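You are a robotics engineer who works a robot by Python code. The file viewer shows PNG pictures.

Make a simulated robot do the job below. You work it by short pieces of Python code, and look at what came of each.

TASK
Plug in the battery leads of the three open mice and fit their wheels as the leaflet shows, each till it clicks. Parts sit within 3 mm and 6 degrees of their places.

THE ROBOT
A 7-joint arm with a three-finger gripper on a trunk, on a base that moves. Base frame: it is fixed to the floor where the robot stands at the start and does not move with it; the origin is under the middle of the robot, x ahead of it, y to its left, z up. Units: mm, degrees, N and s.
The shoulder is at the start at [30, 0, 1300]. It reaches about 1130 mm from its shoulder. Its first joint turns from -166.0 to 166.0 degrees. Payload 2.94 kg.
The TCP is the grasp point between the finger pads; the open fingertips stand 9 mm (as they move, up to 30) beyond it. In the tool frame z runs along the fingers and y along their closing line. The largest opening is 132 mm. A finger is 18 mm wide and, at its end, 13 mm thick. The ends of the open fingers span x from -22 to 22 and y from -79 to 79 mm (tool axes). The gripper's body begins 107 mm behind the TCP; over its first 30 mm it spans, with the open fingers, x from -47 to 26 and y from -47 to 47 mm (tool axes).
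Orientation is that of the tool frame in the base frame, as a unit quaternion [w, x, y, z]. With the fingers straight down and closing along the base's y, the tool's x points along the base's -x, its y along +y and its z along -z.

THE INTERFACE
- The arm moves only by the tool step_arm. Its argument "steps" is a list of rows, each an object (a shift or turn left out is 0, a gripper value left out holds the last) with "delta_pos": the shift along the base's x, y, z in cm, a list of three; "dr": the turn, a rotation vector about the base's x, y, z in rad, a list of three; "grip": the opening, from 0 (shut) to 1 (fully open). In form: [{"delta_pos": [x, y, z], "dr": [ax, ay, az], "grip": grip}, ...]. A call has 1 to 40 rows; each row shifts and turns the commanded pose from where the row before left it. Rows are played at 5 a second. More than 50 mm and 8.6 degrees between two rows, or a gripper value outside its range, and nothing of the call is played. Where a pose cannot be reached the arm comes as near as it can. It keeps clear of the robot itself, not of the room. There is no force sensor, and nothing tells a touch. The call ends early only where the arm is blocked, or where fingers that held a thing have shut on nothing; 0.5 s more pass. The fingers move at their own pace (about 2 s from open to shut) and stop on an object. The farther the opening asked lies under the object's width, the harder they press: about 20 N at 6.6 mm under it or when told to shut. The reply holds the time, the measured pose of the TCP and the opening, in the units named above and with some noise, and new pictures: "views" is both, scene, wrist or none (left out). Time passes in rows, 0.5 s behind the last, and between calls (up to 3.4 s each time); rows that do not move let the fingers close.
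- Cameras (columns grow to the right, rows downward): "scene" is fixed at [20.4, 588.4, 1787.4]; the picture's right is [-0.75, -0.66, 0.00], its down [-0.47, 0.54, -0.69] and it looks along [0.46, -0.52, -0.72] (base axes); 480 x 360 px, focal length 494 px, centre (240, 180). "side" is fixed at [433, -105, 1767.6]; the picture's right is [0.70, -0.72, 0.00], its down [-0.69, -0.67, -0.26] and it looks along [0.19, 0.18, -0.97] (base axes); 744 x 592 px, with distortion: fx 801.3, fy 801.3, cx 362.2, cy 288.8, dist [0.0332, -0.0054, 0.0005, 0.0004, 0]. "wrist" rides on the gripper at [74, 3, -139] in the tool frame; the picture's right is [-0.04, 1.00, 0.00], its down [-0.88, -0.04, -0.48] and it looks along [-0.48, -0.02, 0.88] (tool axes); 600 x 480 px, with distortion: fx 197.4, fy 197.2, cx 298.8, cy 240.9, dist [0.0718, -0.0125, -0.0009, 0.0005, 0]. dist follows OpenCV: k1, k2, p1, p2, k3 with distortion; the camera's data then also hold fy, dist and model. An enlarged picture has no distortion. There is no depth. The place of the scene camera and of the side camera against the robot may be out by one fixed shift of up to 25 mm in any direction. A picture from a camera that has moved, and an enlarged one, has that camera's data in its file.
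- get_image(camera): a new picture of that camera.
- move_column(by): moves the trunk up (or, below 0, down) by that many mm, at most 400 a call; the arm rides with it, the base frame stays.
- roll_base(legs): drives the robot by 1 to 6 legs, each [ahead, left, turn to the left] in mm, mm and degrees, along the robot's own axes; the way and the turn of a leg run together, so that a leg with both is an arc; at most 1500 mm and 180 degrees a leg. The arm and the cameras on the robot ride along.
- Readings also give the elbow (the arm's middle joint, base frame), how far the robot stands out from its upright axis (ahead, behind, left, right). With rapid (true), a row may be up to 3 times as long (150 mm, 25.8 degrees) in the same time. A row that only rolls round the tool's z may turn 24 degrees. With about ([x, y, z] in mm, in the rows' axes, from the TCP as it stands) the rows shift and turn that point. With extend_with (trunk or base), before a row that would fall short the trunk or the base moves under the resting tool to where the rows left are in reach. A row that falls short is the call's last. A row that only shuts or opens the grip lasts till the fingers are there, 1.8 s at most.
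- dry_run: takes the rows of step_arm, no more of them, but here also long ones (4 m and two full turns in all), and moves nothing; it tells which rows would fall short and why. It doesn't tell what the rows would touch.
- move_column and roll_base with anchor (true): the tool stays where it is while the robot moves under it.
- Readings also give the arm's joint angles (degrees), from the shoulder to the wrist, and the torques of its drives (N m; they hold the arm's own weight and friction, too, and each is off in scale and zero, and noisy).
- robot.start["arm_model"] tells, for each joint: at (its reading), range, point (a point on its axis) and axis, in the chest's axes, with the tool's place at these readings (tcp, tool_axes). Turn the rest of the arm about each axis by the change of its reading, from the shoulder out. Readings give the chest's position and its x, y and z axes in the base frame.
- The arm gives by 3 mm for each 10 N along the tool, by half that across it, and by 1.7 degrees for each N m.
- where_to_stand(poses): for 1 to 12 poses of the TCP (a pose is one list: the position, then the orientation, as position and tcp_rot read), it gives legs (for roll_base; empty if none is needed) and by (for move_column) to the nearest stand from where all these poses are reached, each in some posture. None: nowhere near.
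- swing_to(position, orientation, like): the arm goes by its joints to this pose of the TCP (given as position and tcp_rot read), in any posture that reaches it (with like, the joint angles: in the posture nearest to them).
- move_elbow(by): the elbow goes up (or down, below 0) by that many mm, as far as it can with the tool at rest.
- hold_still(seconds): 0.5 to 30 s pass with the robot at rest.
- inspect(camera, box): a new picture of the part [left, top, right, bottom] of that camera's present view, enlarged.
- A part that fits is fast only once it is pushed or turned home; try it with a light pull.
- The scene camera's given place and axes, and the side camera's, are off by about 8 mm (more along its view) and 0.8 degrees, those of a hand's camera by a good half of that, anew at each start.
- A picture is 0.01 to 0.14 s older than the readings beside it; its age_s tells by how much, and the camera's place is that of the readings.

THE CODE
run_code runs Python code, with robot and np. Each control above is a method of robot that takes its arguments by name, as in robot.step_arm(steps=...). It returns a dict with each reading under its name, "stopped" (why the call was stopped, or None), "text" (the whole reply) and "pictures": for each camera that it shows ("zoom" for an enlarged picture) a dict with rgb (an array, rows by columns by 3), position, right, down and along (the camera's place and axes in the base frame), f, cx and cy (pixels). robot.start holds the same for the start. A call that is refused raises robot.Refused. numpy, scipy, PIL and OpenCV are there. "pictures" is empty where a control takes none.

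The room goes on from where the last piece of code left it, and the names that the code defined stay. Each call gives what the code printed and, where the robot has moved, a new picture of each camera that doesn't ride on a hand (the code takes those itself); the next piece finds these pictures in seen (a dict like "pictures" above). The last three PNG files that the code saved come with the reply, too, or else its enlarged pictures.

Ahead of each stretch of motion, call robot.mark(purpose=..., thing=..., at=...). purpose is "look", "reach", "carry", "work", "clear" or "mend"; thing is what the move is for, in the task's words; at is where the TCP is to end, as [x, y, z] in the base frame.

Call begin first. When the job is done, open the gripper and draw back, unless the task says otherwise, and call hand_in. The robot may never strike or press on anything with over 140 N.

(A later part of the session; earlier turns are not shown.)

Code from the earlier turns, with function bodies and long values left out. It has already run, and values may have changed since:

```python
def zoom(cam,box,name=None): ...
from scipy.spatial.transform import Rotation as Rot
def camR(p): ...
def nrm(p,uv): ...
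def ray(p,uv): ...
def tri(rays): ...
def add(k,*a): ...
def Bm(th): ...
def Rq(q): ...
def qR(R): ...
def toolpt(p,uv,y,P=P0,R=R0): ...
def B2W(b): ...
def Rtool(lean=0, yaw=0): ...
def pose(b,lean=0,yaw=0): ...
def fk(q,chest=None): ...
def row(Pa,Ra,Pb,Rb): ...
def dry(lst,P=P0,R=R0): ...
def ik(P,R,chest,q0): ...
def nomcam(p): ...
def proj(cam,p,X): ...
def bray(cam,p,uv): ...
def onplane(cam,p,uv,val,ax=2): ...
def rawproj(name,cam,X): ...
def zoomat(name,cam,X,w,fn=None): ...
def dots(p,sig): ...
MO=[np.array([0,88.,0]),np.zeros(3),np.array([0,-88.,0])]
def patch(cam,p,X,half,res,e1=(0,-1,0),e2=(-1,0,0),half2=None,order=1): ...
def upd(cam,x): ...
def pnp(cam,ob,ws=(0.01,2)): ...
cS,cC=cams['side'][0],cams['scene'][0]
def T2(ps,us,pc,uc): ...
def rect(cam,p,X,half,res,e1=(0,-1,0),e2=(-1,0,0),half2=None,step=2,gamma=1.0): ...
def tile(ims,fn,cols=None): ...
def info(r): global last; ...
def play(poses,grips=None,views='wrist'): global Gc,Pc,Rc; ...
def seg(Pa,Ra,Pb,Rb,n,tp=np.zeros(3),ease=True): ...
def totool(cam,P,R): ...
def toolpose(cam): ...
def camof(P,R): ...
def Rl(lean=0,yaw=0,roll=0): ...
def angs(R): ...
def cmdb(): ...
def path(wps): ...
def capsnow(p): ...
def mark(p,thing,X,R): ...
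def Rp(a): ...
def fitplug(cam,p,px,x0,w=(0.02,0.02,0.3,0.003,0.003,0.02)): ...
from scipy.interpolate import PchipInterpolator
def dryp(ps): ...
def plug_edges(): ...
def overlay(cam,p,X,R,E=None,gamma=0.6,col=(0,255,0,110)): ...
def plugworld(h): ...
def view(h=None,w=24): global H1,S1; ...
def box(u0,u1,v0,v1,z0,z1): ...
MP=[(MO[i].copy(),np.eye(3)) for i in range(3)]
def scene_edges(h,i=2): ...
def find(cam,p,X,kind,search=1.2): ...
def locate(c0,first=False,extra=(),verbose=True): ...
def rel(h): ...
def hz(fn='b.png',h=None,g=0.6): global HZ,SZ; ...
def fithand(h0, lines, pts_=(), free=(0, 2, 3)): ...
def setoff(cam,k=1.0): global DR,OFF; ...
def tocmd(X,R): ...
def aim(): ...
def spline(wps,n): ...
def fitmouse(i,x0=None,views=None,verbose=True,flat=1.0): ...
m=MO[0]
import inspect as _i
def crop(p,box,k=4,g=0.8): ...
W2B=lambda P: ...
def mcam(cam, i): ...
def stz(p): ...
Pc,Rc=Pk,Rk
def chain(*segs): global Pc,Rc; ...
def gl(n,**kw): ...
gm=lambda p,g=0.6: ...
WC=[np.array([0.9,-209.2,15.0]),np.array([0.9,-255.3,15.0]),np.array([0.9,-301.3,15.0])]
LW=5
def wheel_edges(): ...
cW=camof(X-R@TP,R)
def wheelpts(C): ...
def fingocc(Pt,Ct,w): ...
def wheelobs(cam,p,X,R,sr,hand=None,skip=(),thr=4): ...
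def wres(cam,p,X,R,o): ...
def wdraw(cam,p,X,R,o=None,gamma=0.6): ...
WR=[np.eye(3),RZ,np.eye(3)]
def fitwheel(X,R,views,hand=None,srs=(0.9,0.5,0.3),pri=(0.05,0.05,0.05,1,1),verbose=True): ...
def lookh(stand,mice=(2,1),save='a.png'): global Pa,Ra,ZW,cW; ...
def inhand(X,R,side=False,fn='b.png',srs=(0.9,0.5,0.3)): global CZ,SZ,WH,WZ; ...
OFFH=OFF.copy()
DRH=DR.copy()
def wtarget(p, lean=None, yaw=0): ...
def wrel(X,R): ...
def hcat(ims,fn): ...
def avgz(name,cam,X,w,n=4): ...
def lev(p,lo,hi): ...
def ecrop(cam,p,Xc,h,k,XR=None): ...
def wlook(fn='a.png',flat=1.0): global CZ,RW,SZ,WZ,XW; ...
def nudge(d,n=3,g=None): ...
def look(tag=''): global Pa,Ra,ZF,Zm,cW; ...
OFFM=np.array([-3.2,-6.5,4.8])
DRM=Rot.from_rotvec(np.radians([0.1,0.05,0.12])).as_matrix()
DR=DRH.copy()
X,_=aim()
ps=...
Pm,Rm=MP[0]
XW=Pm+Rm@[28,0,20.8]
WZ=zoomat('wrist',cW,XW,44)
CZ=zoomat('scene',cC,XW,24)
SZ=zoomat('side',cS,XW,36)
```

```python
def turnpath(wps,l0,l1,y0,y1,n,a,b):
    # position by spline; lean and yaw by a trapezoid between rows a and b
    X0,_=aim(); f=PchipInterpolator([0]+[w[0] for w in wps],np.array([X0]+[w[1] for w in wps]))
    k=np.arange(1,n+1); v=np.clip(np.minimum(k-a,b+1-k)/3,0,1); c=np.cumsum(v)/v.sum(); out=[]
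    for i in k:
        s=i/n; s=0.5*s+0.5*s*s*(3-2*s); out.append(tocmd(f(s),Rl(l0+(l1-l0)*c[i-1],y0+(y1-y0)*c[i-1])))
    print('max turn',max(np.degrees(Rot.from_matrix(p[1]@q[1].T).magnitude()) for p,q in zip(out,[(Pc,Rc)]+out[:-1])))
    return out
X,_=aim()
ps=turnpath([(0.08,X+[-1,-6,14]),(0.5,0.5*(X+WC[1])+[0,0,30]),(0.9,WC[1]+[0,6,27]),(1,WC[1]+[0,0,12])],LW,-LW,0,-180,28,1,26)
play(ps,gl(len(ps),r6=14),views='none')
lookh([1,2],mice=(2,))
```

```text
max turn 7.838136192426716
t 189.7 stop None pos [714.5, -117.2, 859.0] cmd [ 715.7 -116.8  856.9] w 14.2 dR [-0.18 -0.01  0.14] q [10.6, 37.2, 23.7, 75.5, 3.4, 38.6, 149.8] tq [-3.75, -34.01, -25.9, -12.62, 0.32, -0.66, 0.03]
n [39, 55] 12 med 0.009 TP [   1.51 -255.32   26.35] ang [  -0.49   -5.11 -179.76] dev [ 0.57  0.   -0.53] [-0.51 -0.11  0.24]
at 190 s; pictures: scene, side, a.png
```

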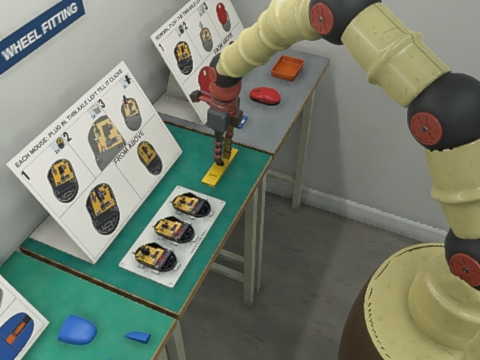

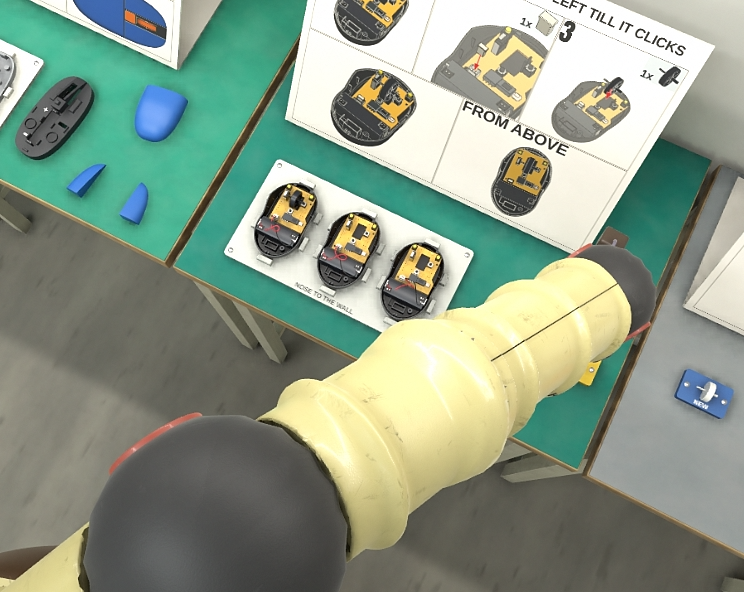

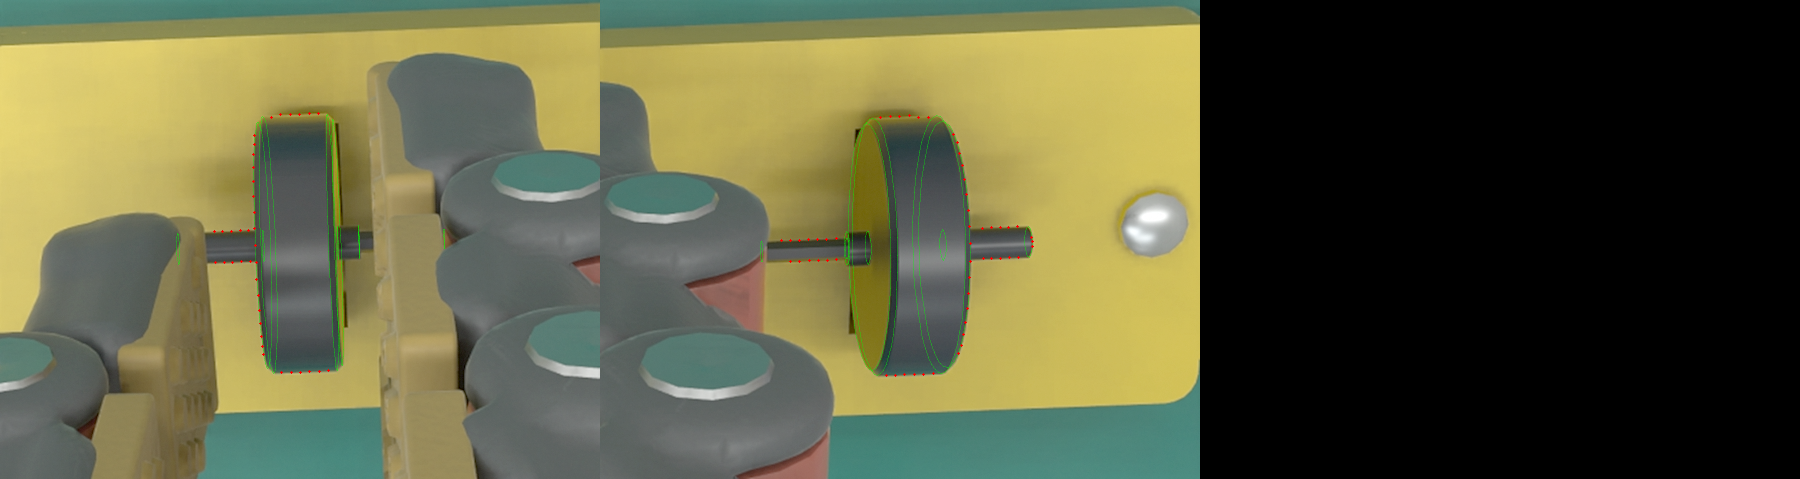

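```python
def fixedfit(i,flat=1.0): return fitmouse(i,flat=flat,views=[(cS,zoomat('side',cS,MO[i]+[15,0,15],110)),(cC,zoomat('scene',cC,MO[i]+[15,0,15],70))])
def seatcheck(i,fn='c.png'):
    fixedfit(i); Pm,Rm=MP[i]; XW=Pm+Rm@[28,0,20.8]
    vs=[(cS,zoomat('side',cS,XW,36),('nearlow',)),(cC,zoomat('scene',cC,XW,24),('nearlow',))]
    X,R,ob=fitwheel(XW,Rm,vs)
    g=lambda y: Rm.T@(X+R@np.array(y)-Pm); print('seat',i,'centre',g([0,0,0]),'thin',g([0,13.5,0]),'thick',g([0,-11.5,0]))
    hcat([wdraw(v[0],v[1],X,R,o) for v,o in zip(vs,ob)]+[gm(vs[0][1])],fn)
seatcheck(0); fixedfit(1)
setoff(cW)
ps=chain([(WC[1]+[0,0,-0.45],Rl(-LW,-180),5)],1)
play(ps,gl(len(ps),r5=0.5),views='none')
lookh([2],mice=(2,))
print('pre-grasp in hand',Ra.T@(WC[1]-Pa))
X,R=inhand(WC[1],WR[1])
```

```text
mouse 0 [14 15] shift [-0.25  0.68 -0.01] rot [ 0.03 -0.06  0.14] rms 0.034 hub [27.71 11.34 20.82] sock [-2.94 12.67 17.59]
wheel [27.76 88.74 20.79] axis [ -0.62 100.     0.22] n [78, 63] med [np.float64(0.033), np.float64(0.053)]
seat 0 centre [28.03  0.   20.78] thin [27.98 13.5  20.8 ] thick [ 28.07 -11.5   20.76]
mouse 1 [16 15] shift [ 0.53  0.5  -0.07] rot [-0.01 -0.06  0.53] rms 0.044 hub [28.41 11.36 20.76] sock [-2.25 12.47 17.53]
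off [-3.5  -7.04  3.68] [-0.26  0.09  0.36]
t 191.7 stop None pos [714.7, -116.3, 846.9] cmd [ 715.3 -117.2  845. ] w 7.2 dR [-0.35  0.25  0.04] q [10.7, 38.4, 23.8, 74.9, 3.8, 38.5, 149.9] tq [-3.82, -34.37, -25.73, -12.08, 0.42, -0.52, 0.02]
n [61] 12 med 0.017 TP [   1.3  -254.91   14.98] ang [ -0.1   -4.81 179.77] dev [0.36 0.41 0.55] [-0.08  0.19 -0.23]
pre-grasp in hand [-0.06  0.41 34.57]
wheel [   1.03 -254.93   15.36] axis [  -0.71 -100.      0.6 ] n [22, 17] med [np.float64(0.032), np.float64(0.036)]
in hand [ 0.06  0.02 34.1 ] axis [ -0.26 100.    -0.48]
at 192 s; pictures: scene, side, c.png, a.png, b.png
```

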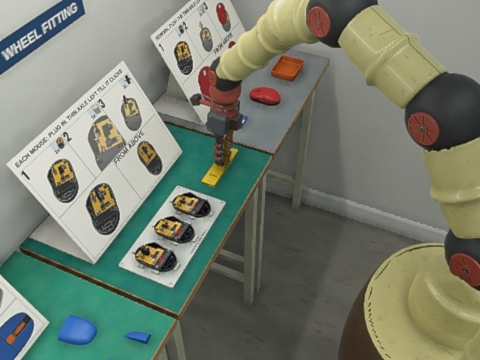

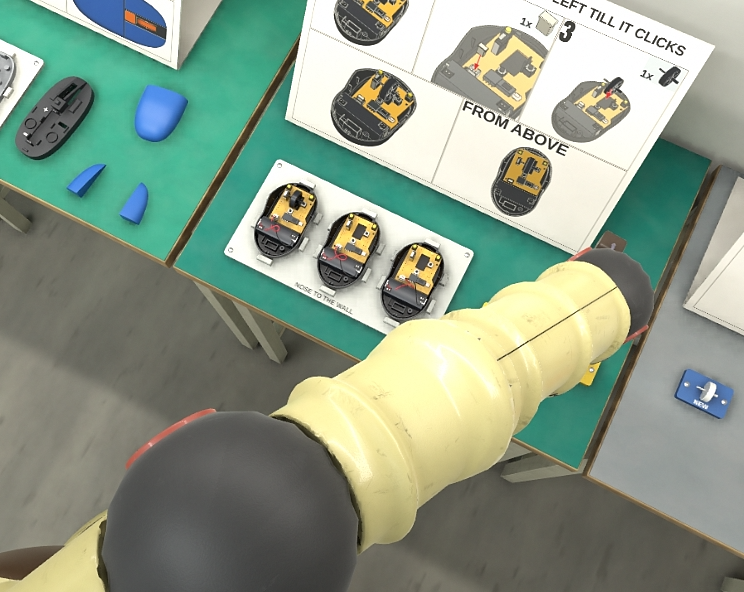

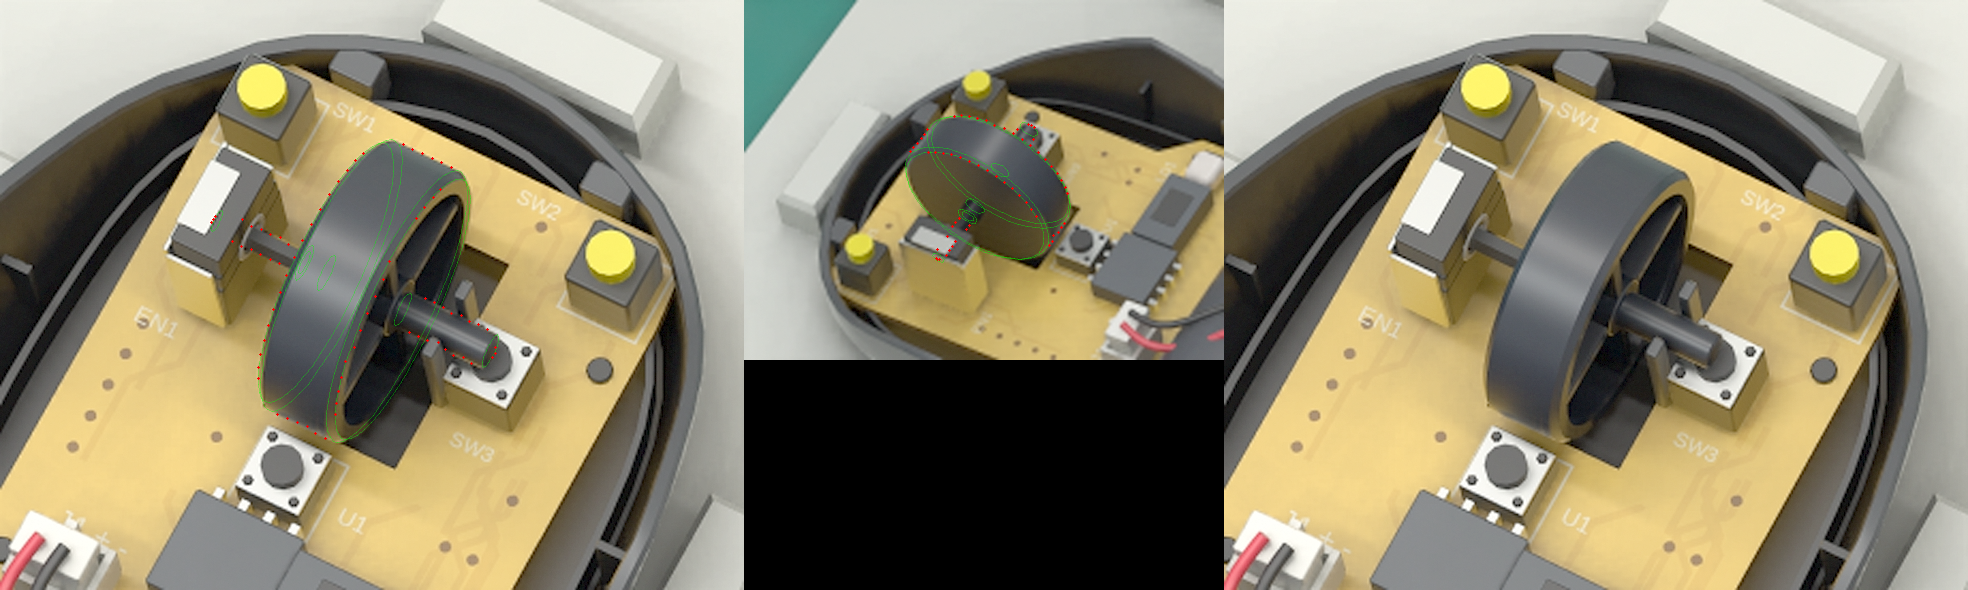

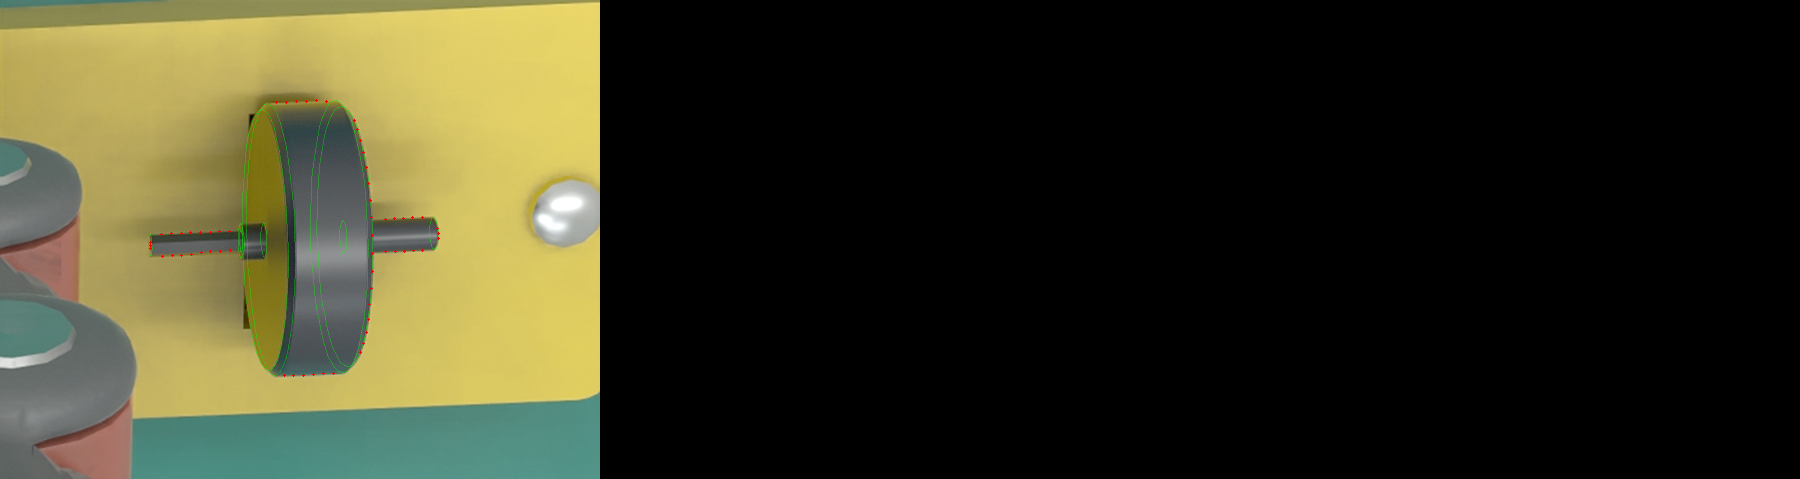

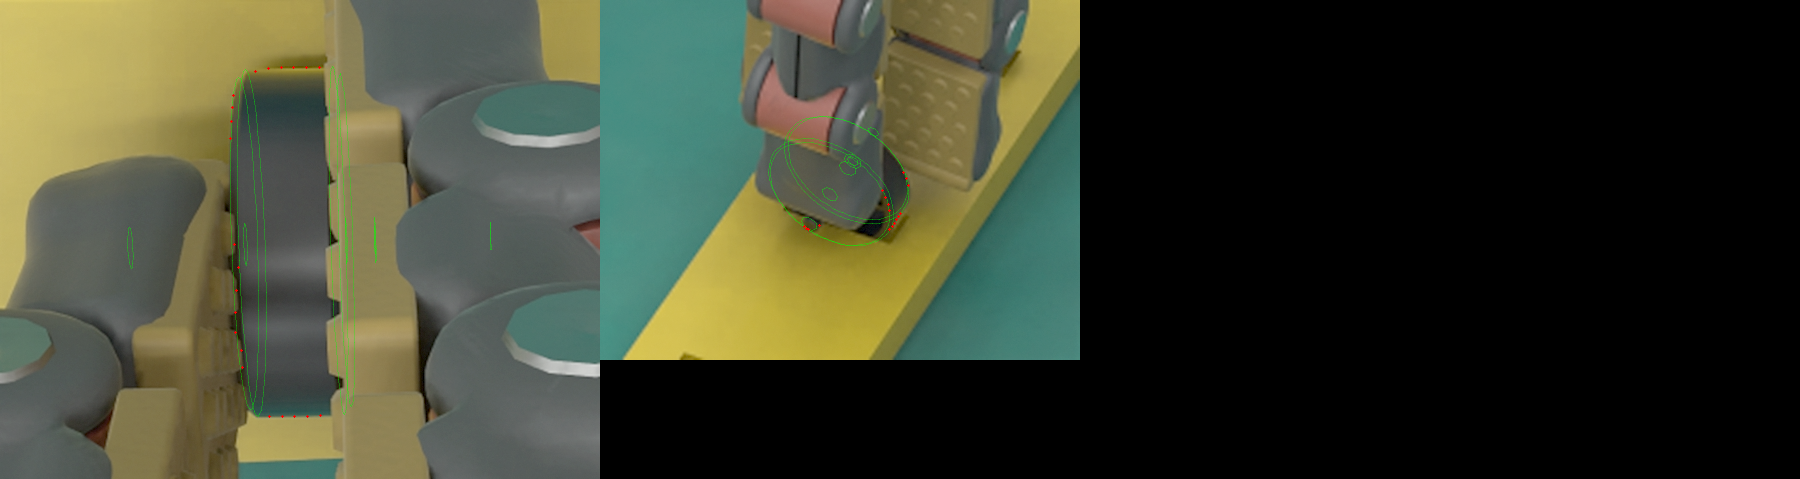

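```python
ACT=1; m=MO[1]
WH=(np.array([0.0,-0.05,34.35]),Rl(LW).T)
OFF=OFFM+[0,-0.1,0]; X0,_=aim()
X=wtarget([28.0,-2.7,28.5])
mark('carry','wheel of the middle mouse',wtarget([28.0,-3.3,20.8]),Rl(LW))
DR0=DR.copy(); DR=DRM.copy()
ps=turnpath([(0.08,X0+[0,0,9]),(0.2,X0+[1,6,31]),(0.5,0.5*(X0+X)+[0,0,31]),(0.84,X+[-1,-6,21]),(1,X)],-LW,LW,-180,0,33,4,29)
play(ps,views='none')
wlook()
```

```text
max turn 7.8381361924267114
t 199.4 stop None pos [672.8, 134.6, 860.4] cmd [673.  134.6 858. ] w 7.2 dR [-0.2   0.02  0.17] q [-12.0, 37.8, 23.4, 74.4, -0.8, 48.9, -4.4] tq [-3.48, -34.73, -24.97, -11.31, 0.28, -0.22, -0.04]
W n 25 tip [28.05 -2.16 28.23] ang [0.02 4.9  0.11] dev [-0.16 -0.27 -0.11] dang [ 0.02 -0.1   0.11]
mouse 1 [ 9 12  9] shift [ 0.52  0.5  -0.07] rot [-0.02  0.01  0.52] rms 0.044 hub [28.42 11.37 20.73] sock [-2.24 12.49 17.53]
in mouse: centre [27.81 -2.98 28.43] thin tip [27.91 10.52 28.44] thick tip [ 27.73 -14.48  28.42]
at 199 s; pictures: scene, side, a.png, b.png
```

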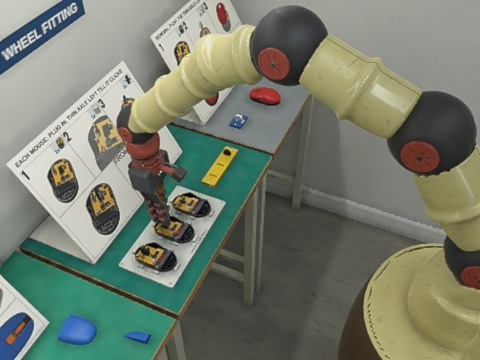

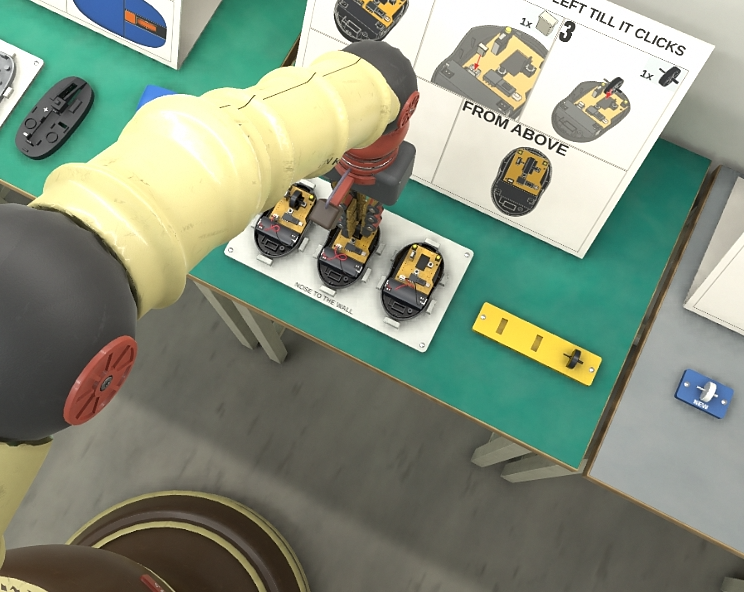

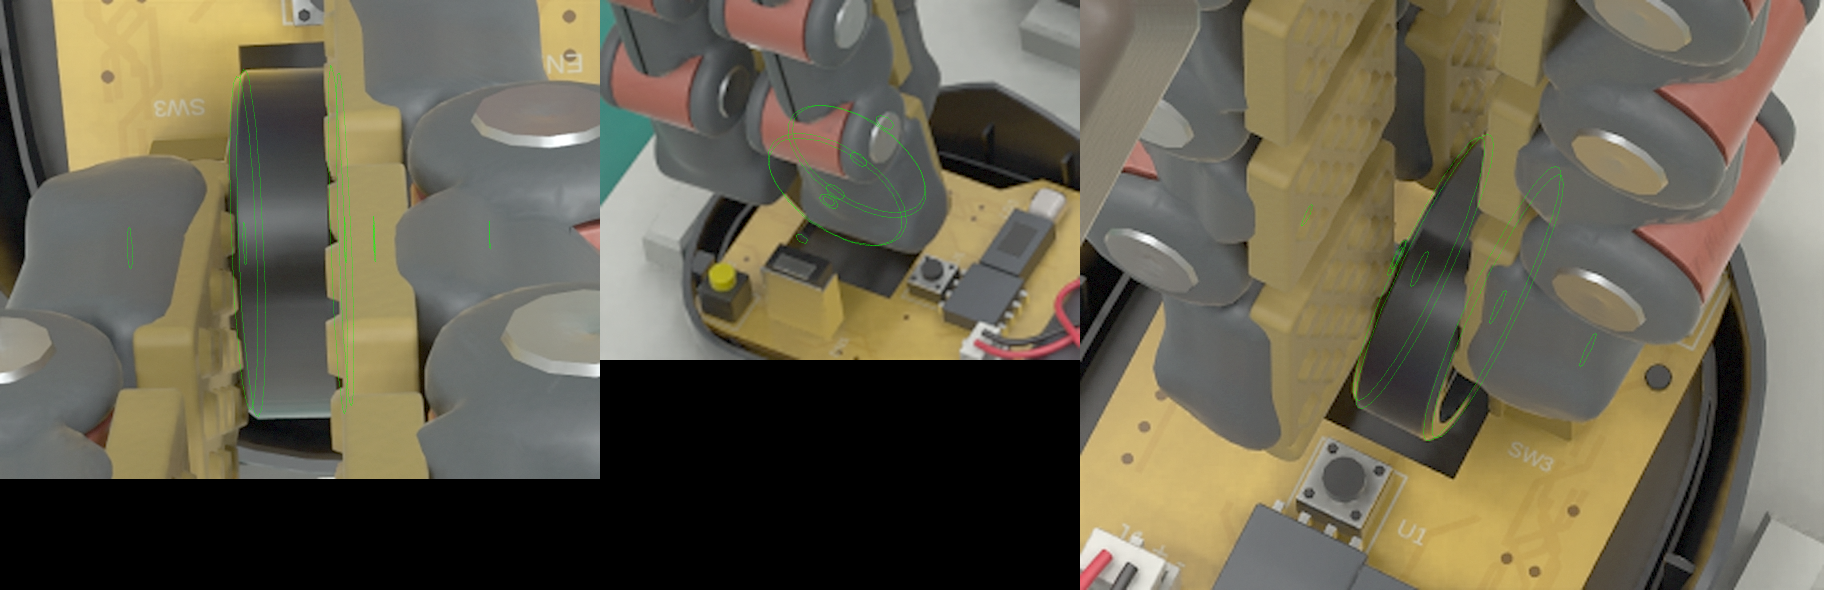

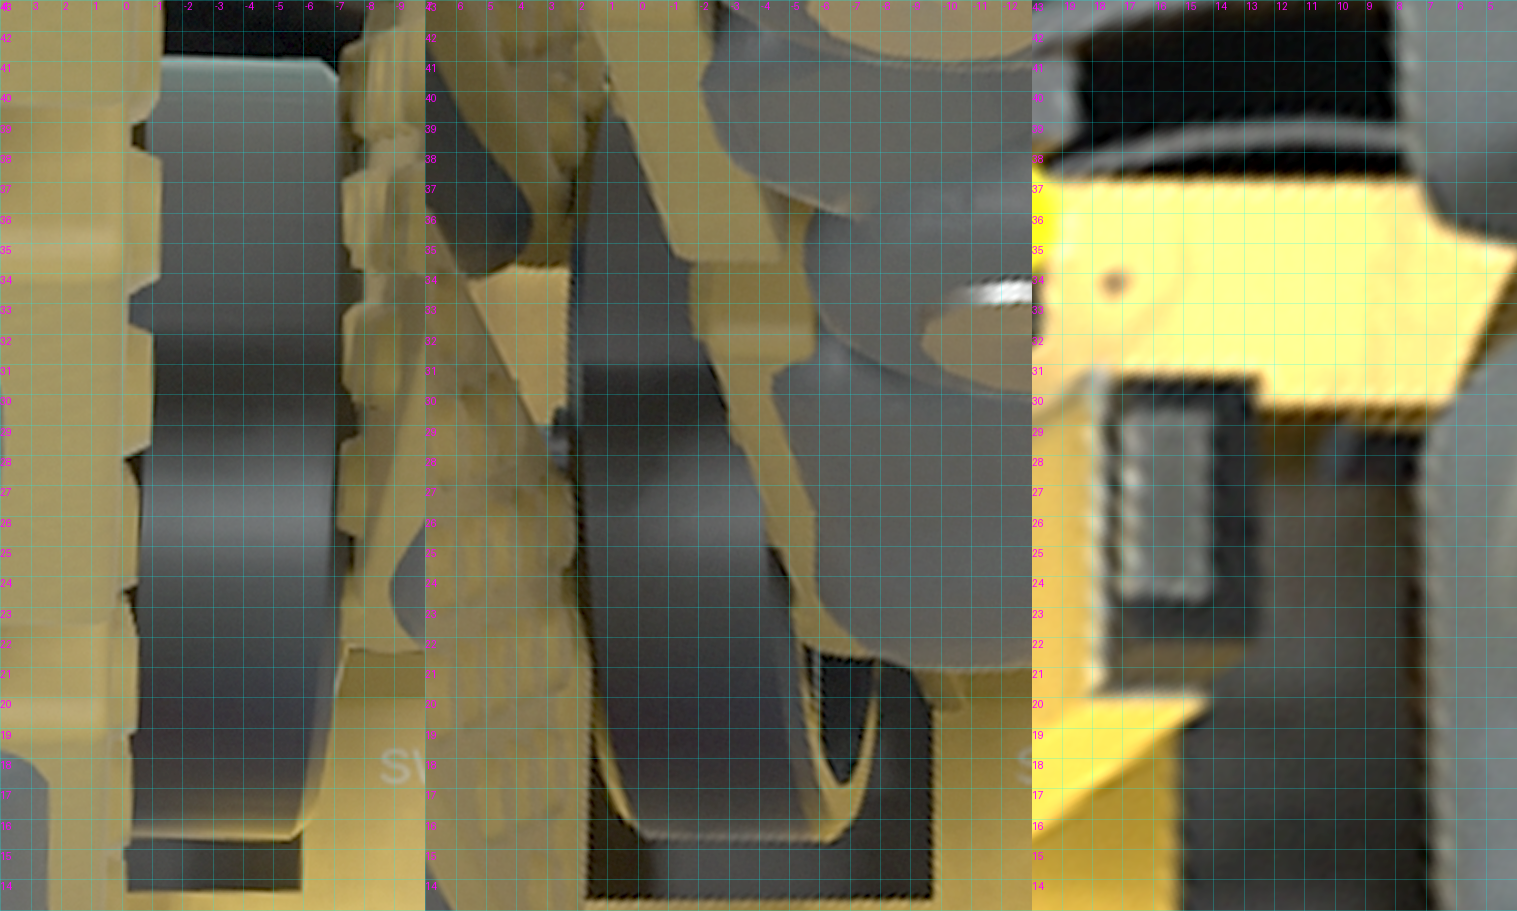

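```python
def tipview(hi=70):
    tipw=XW+RW@[0,13.5,0]; Pm,Rm=MP[ACT]; g=Rm.T@(tipw-Pm)
    C4=avgz('scene',cC,tipw,12)
    hcat([ecrop(cC,lev(C4,0,hi),tipw,30,10,(XW,RW)),rect(mcam(cC,ACT),lev(C4,0,hi),[28,10,g[2]],5,0.0167,step=1),rect(mcam(cS,ACT),SZ,[24,-3,g[2]],8,0.033,half2=10,step=1,gamma=0.6)],'a.png'); print(g,mcam(cC,ACT)[0],mcam(cS,ACT)[0])
tipview()
```

```text
[27.91 10.52 28.44] [-450.81  623.17  965.32] [-263.9  -153.88  960.82]
at 199 s; pictures: a.png
```

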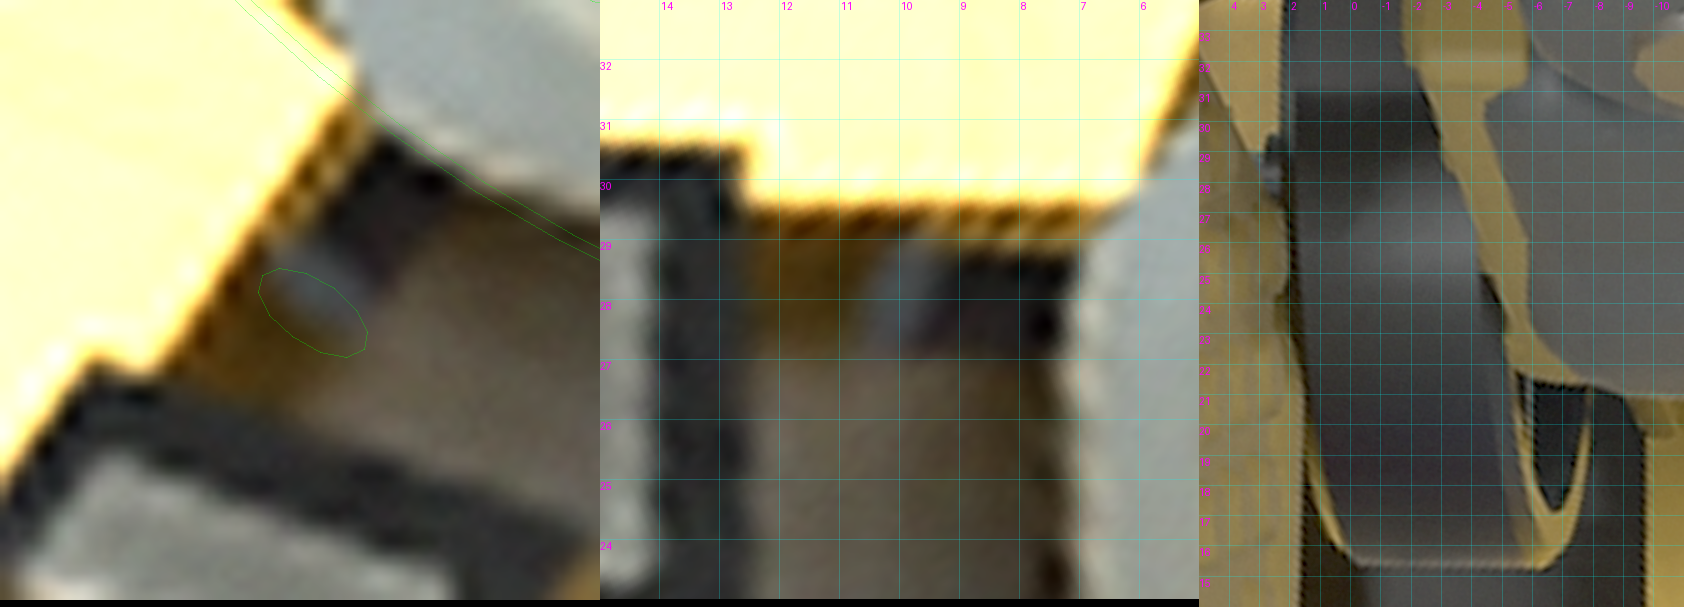

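```python
WH=(np.array([0.0,-0.2,34.05]),Rl(LW).T@Rot.from_euler('x',1,degrees=True).as_matrix())
wrel(Pa+Ra@WH[0],Ra@WH[1])
X,_=aim()
ps=chain([(X+[0,-0.6,-1.6],Rl(LW),3,False),(X+[0,-0.6,-4.3],Rl(LW),3,False)])
play(ps,views='none'); wlook()
```

```text
in mouse: centre [27.84 -3.13 28.72] thin tip [27.93 10.36 28.97] thick tip [ 27.76 -14.63  28.51]
t 201.0 stop None pos [673.7, 133.8, 855.0] cmd [673.2 134.1 853.7] w 7.2 dR [-0.2   0.02  0.17] q [-12.0, 39.2, 21.5, 75.4, -0.9, 48.4, -4.4] tq [-4.33, -35.35, -25.14, -11.75, 0.35, -0.18, 0.0]
W n 25 tip [28.8  -2.85 22.98] ang [0.01 4.97 0.11] dev [ 0.59 -0.35 -1.06] dang [ 0.01 -0.03  0.11]
mouse 1 [ 9 12  9] shift [ 0.6   0.35 -0.06] rot [-0.03  0.04  0.35] rms 0.055 hub [28.55 11.13 20.72] sock [-2.11 12.34 17.54]
in mouse: centre [28.51 -3.58 23.47] thin tip [28.57  9.92 23.72] thick tip [ 28.46 -15.08  23.26]
at 201 s; pictures: scene, side, a.png, b.png
```

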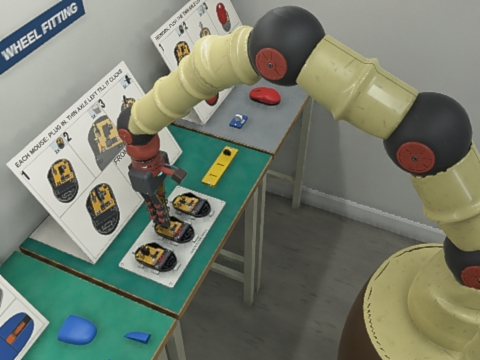

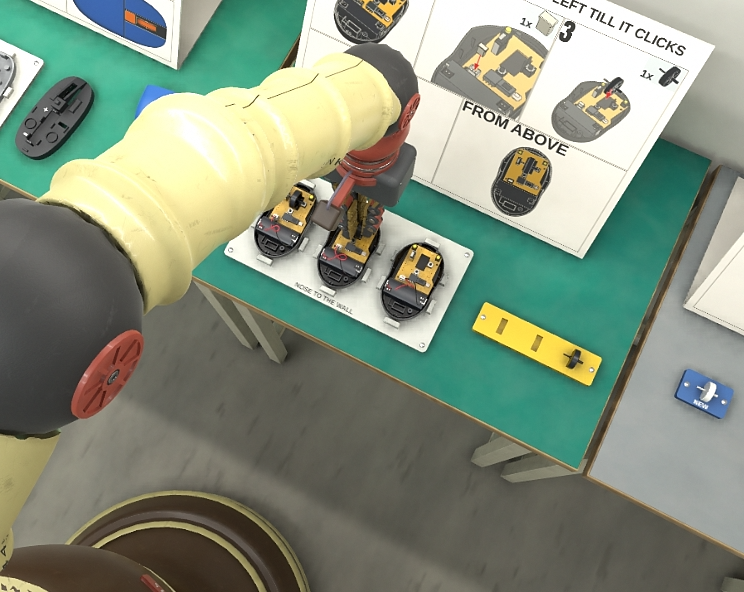

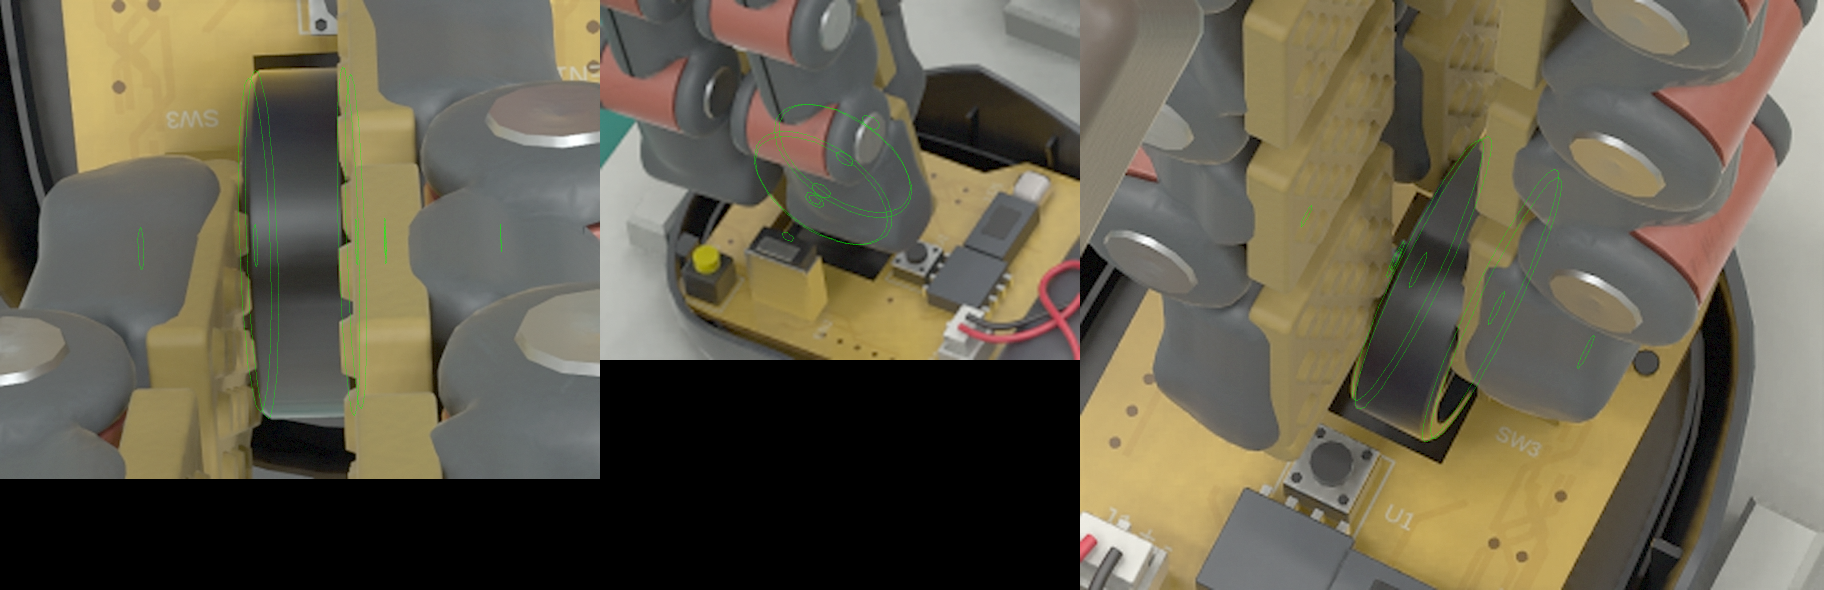

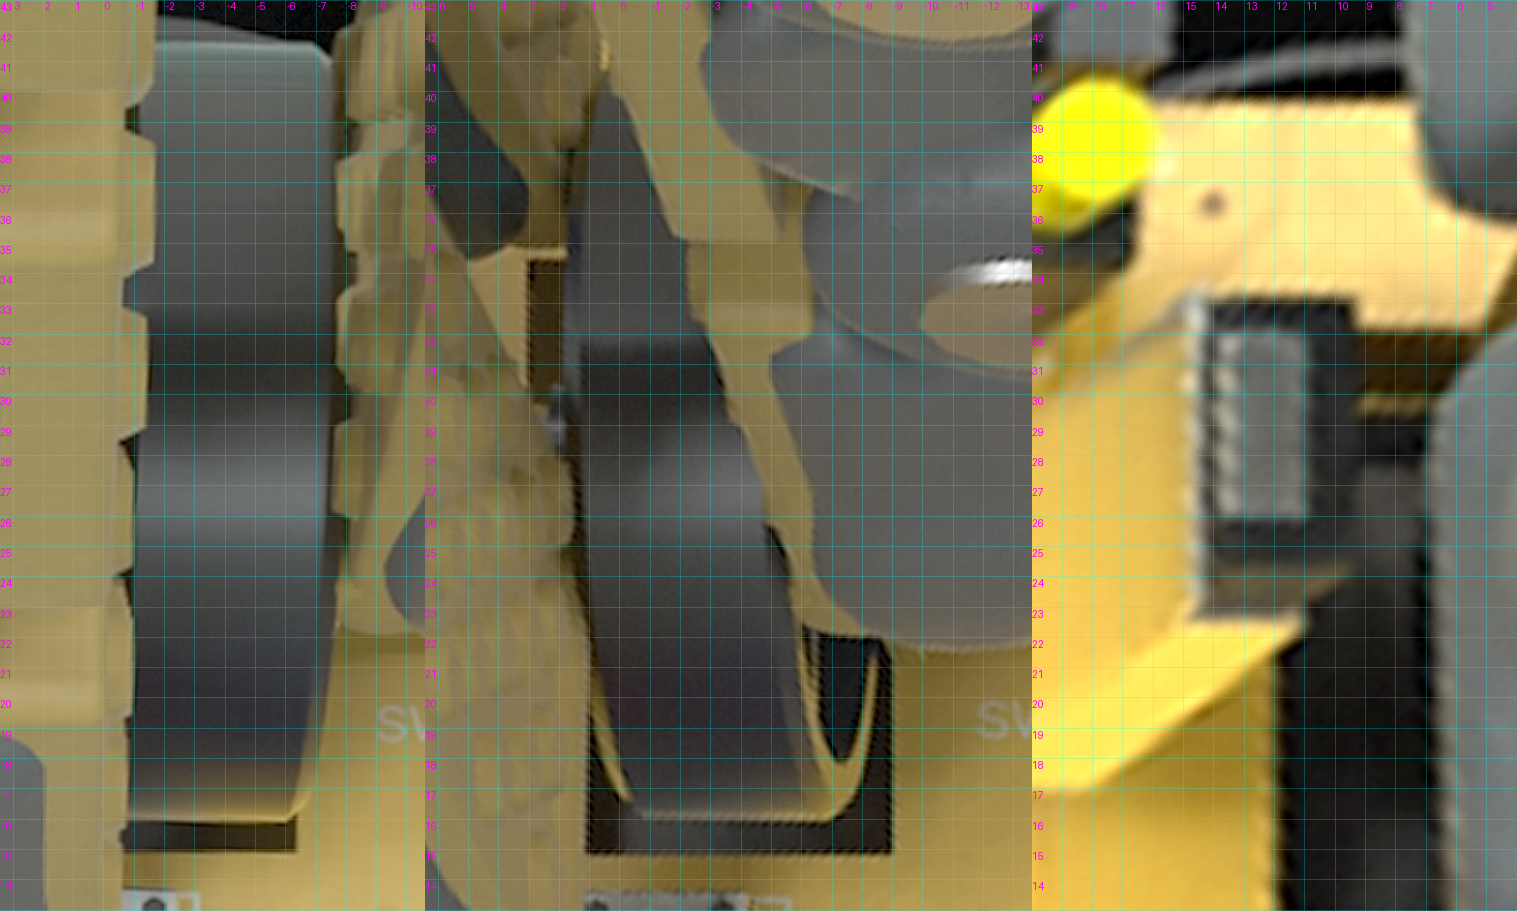

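```python
nudge([-0.5,0.25,-3.2],4); wlook()
```

```text
t 202.4 stop None pos [672.0, 134.8, 852.4] cmd [672.6 134.2 850.5] w 7.2 dR [-0.2   0.02  0.17] q [-12.0, 39.2, 21.7, 75.6, -0.9, 47.9, -4.3] tq [-4.07, -34.73, -25.3, -11.61, 0.26, -0.1, 0.0]
W n 25 tip [27.57 -2.16 20.57] ang [0.02 4.88 0.1 ] dev [-0.14  0.09 -0.27] dang [ 0.02 -0.12  0.1 ]
mouse 1 [ 8 12  9] shift [ 0.05  0.57 -0.07] rot [ 0.02 -0.01  0.52] rms 0.042 hub [27.95 11.42 20.74] sock [-2.71 12.54 17.53]
in mouse: centre [27.83 -3.17 21.05] thin tip [27.93 10.32 21.29] thick tip [ 27.74 -14.67  20.85]
at 202 s; pictures: scene, side, a.png, b.png
```

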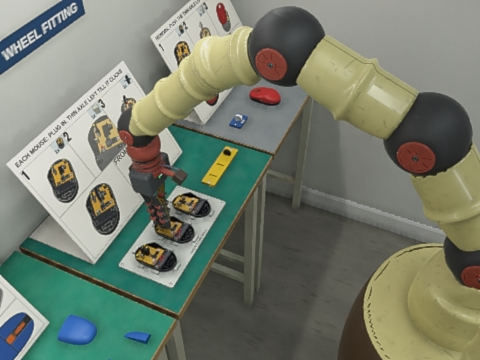

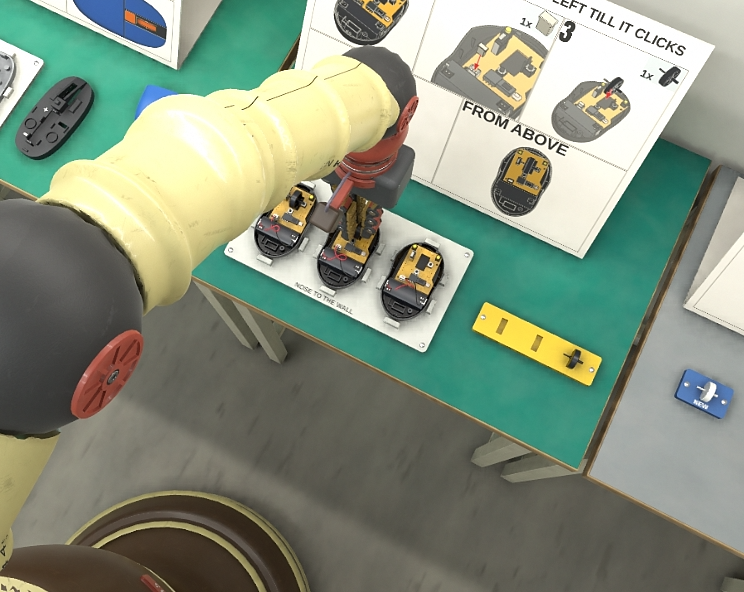

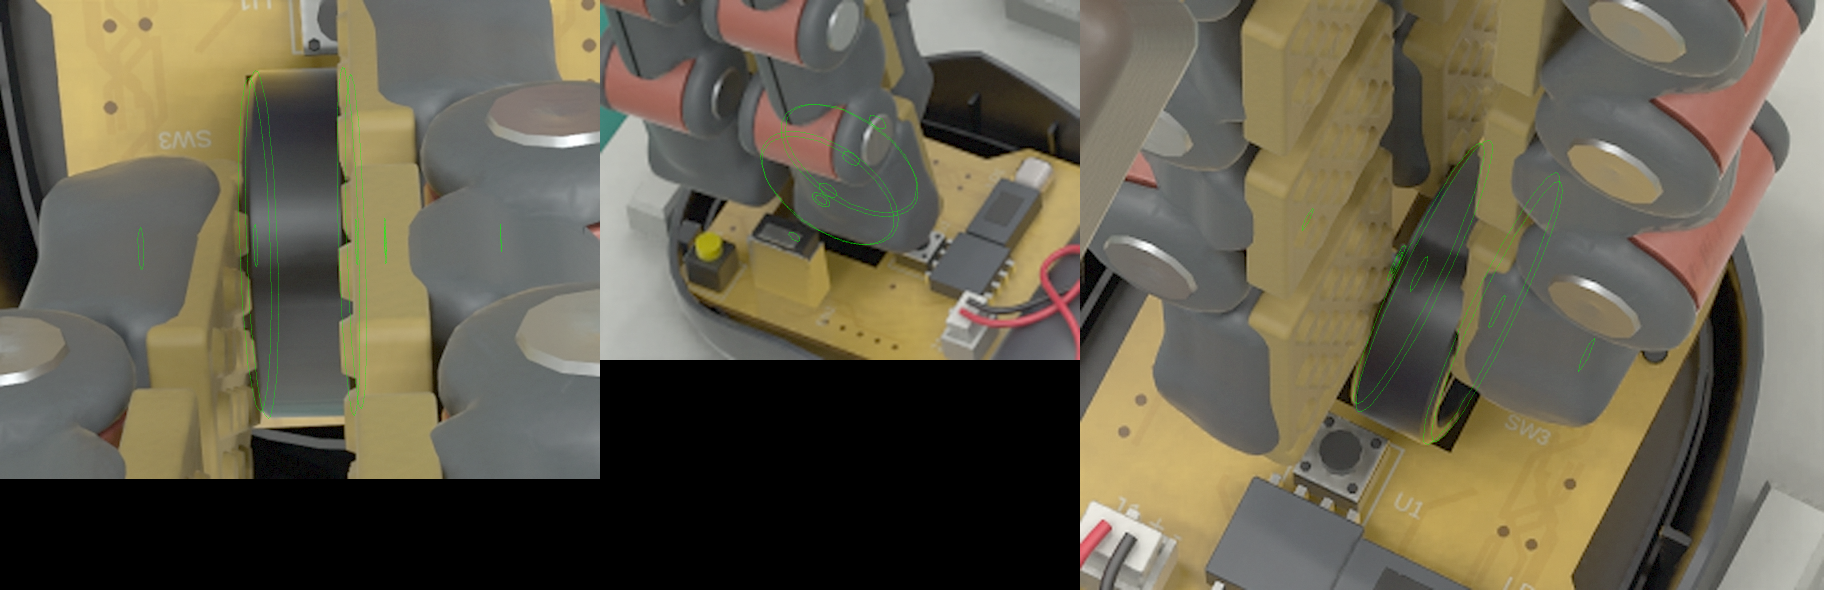

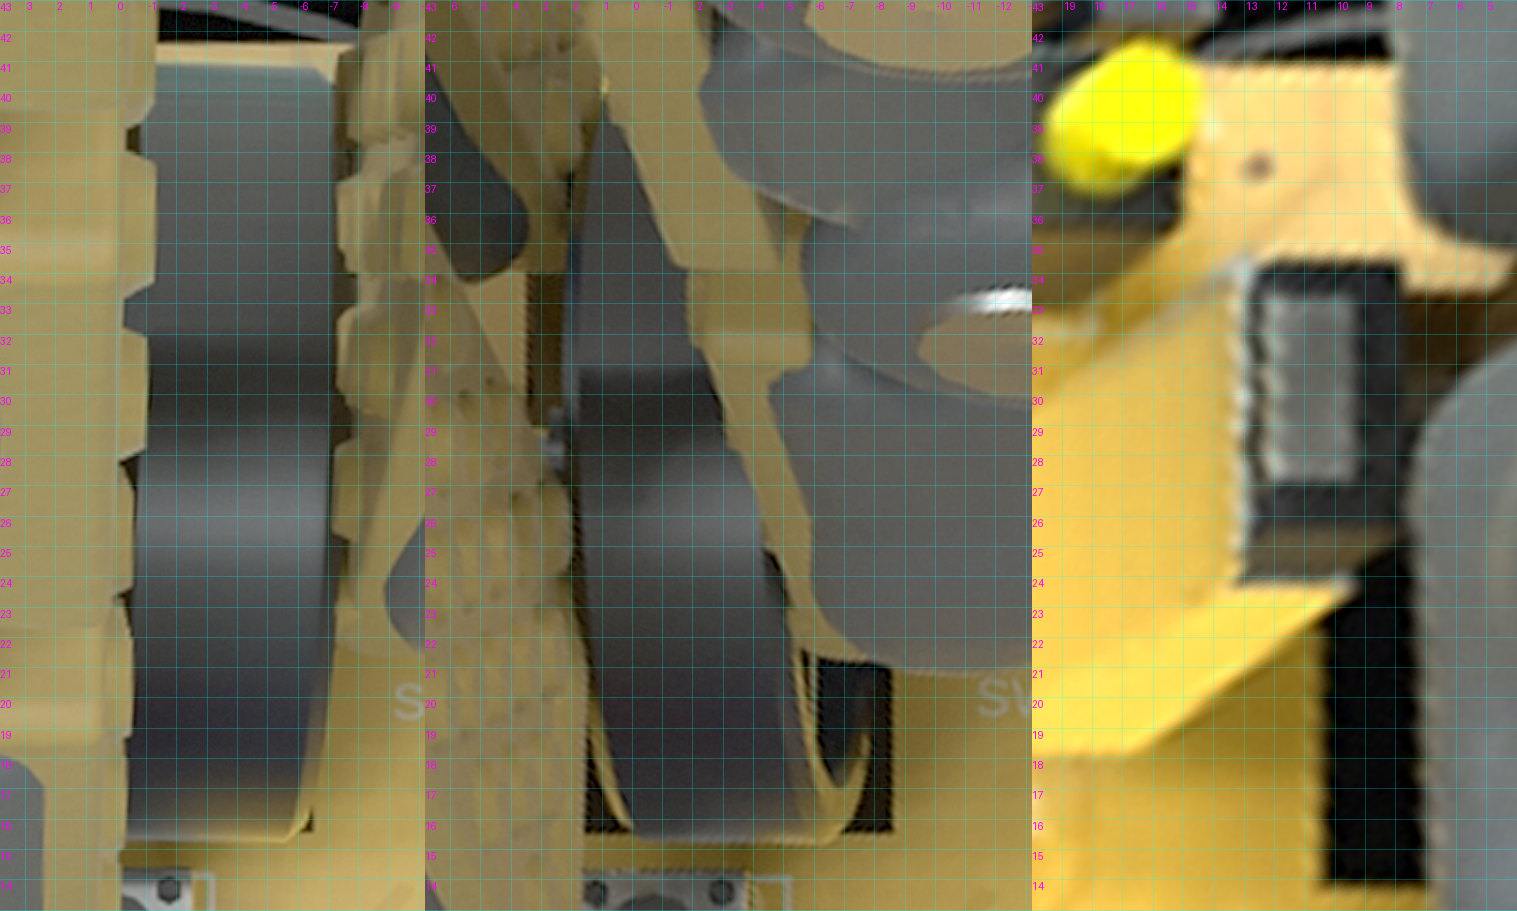

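```python
mark('work','wheel of the middle mouse',wtarget([28.0,0.3,20.8]),Rl(LW))
nudge([0,2.2,-0.1],4); wlook(flat=0.02)
```

```text
t 203.3 stop None pos [670.6, 136.7, 852.2] cmd [672.  136.3 850.4] w 7.2 dR [-0.2   0.02  0.17] q [-12.1, 39.2, 21.7, 75.6, -0.9, 48.0, -4.2] tq [-3.65, -34.21, -25.63, -11.57, 0.43, -0.09, -0.04]
W n 25 tip [27.57 -0.97 20.53] ang [0.   4.92 0.12] dev [-0.15 -0.93 -0.21] dang [ 0.   -0.08  0.12]
mouse 1 [ 8 13  9] shift [ 0.03  0.53 -0.03] rot [0.03 0.01 0.86] rms 0.044 hub [27.87 11.54 20.77] sock [-2.8  12.48 17.58]
in mouse: centre [27.84 -2.11 20.99] thin tip [28.02 11.39 21.22] thick tip [ 27.69 -13.61  20.79]
at 203 s; pictures: scene, side, a.png, b.png
```

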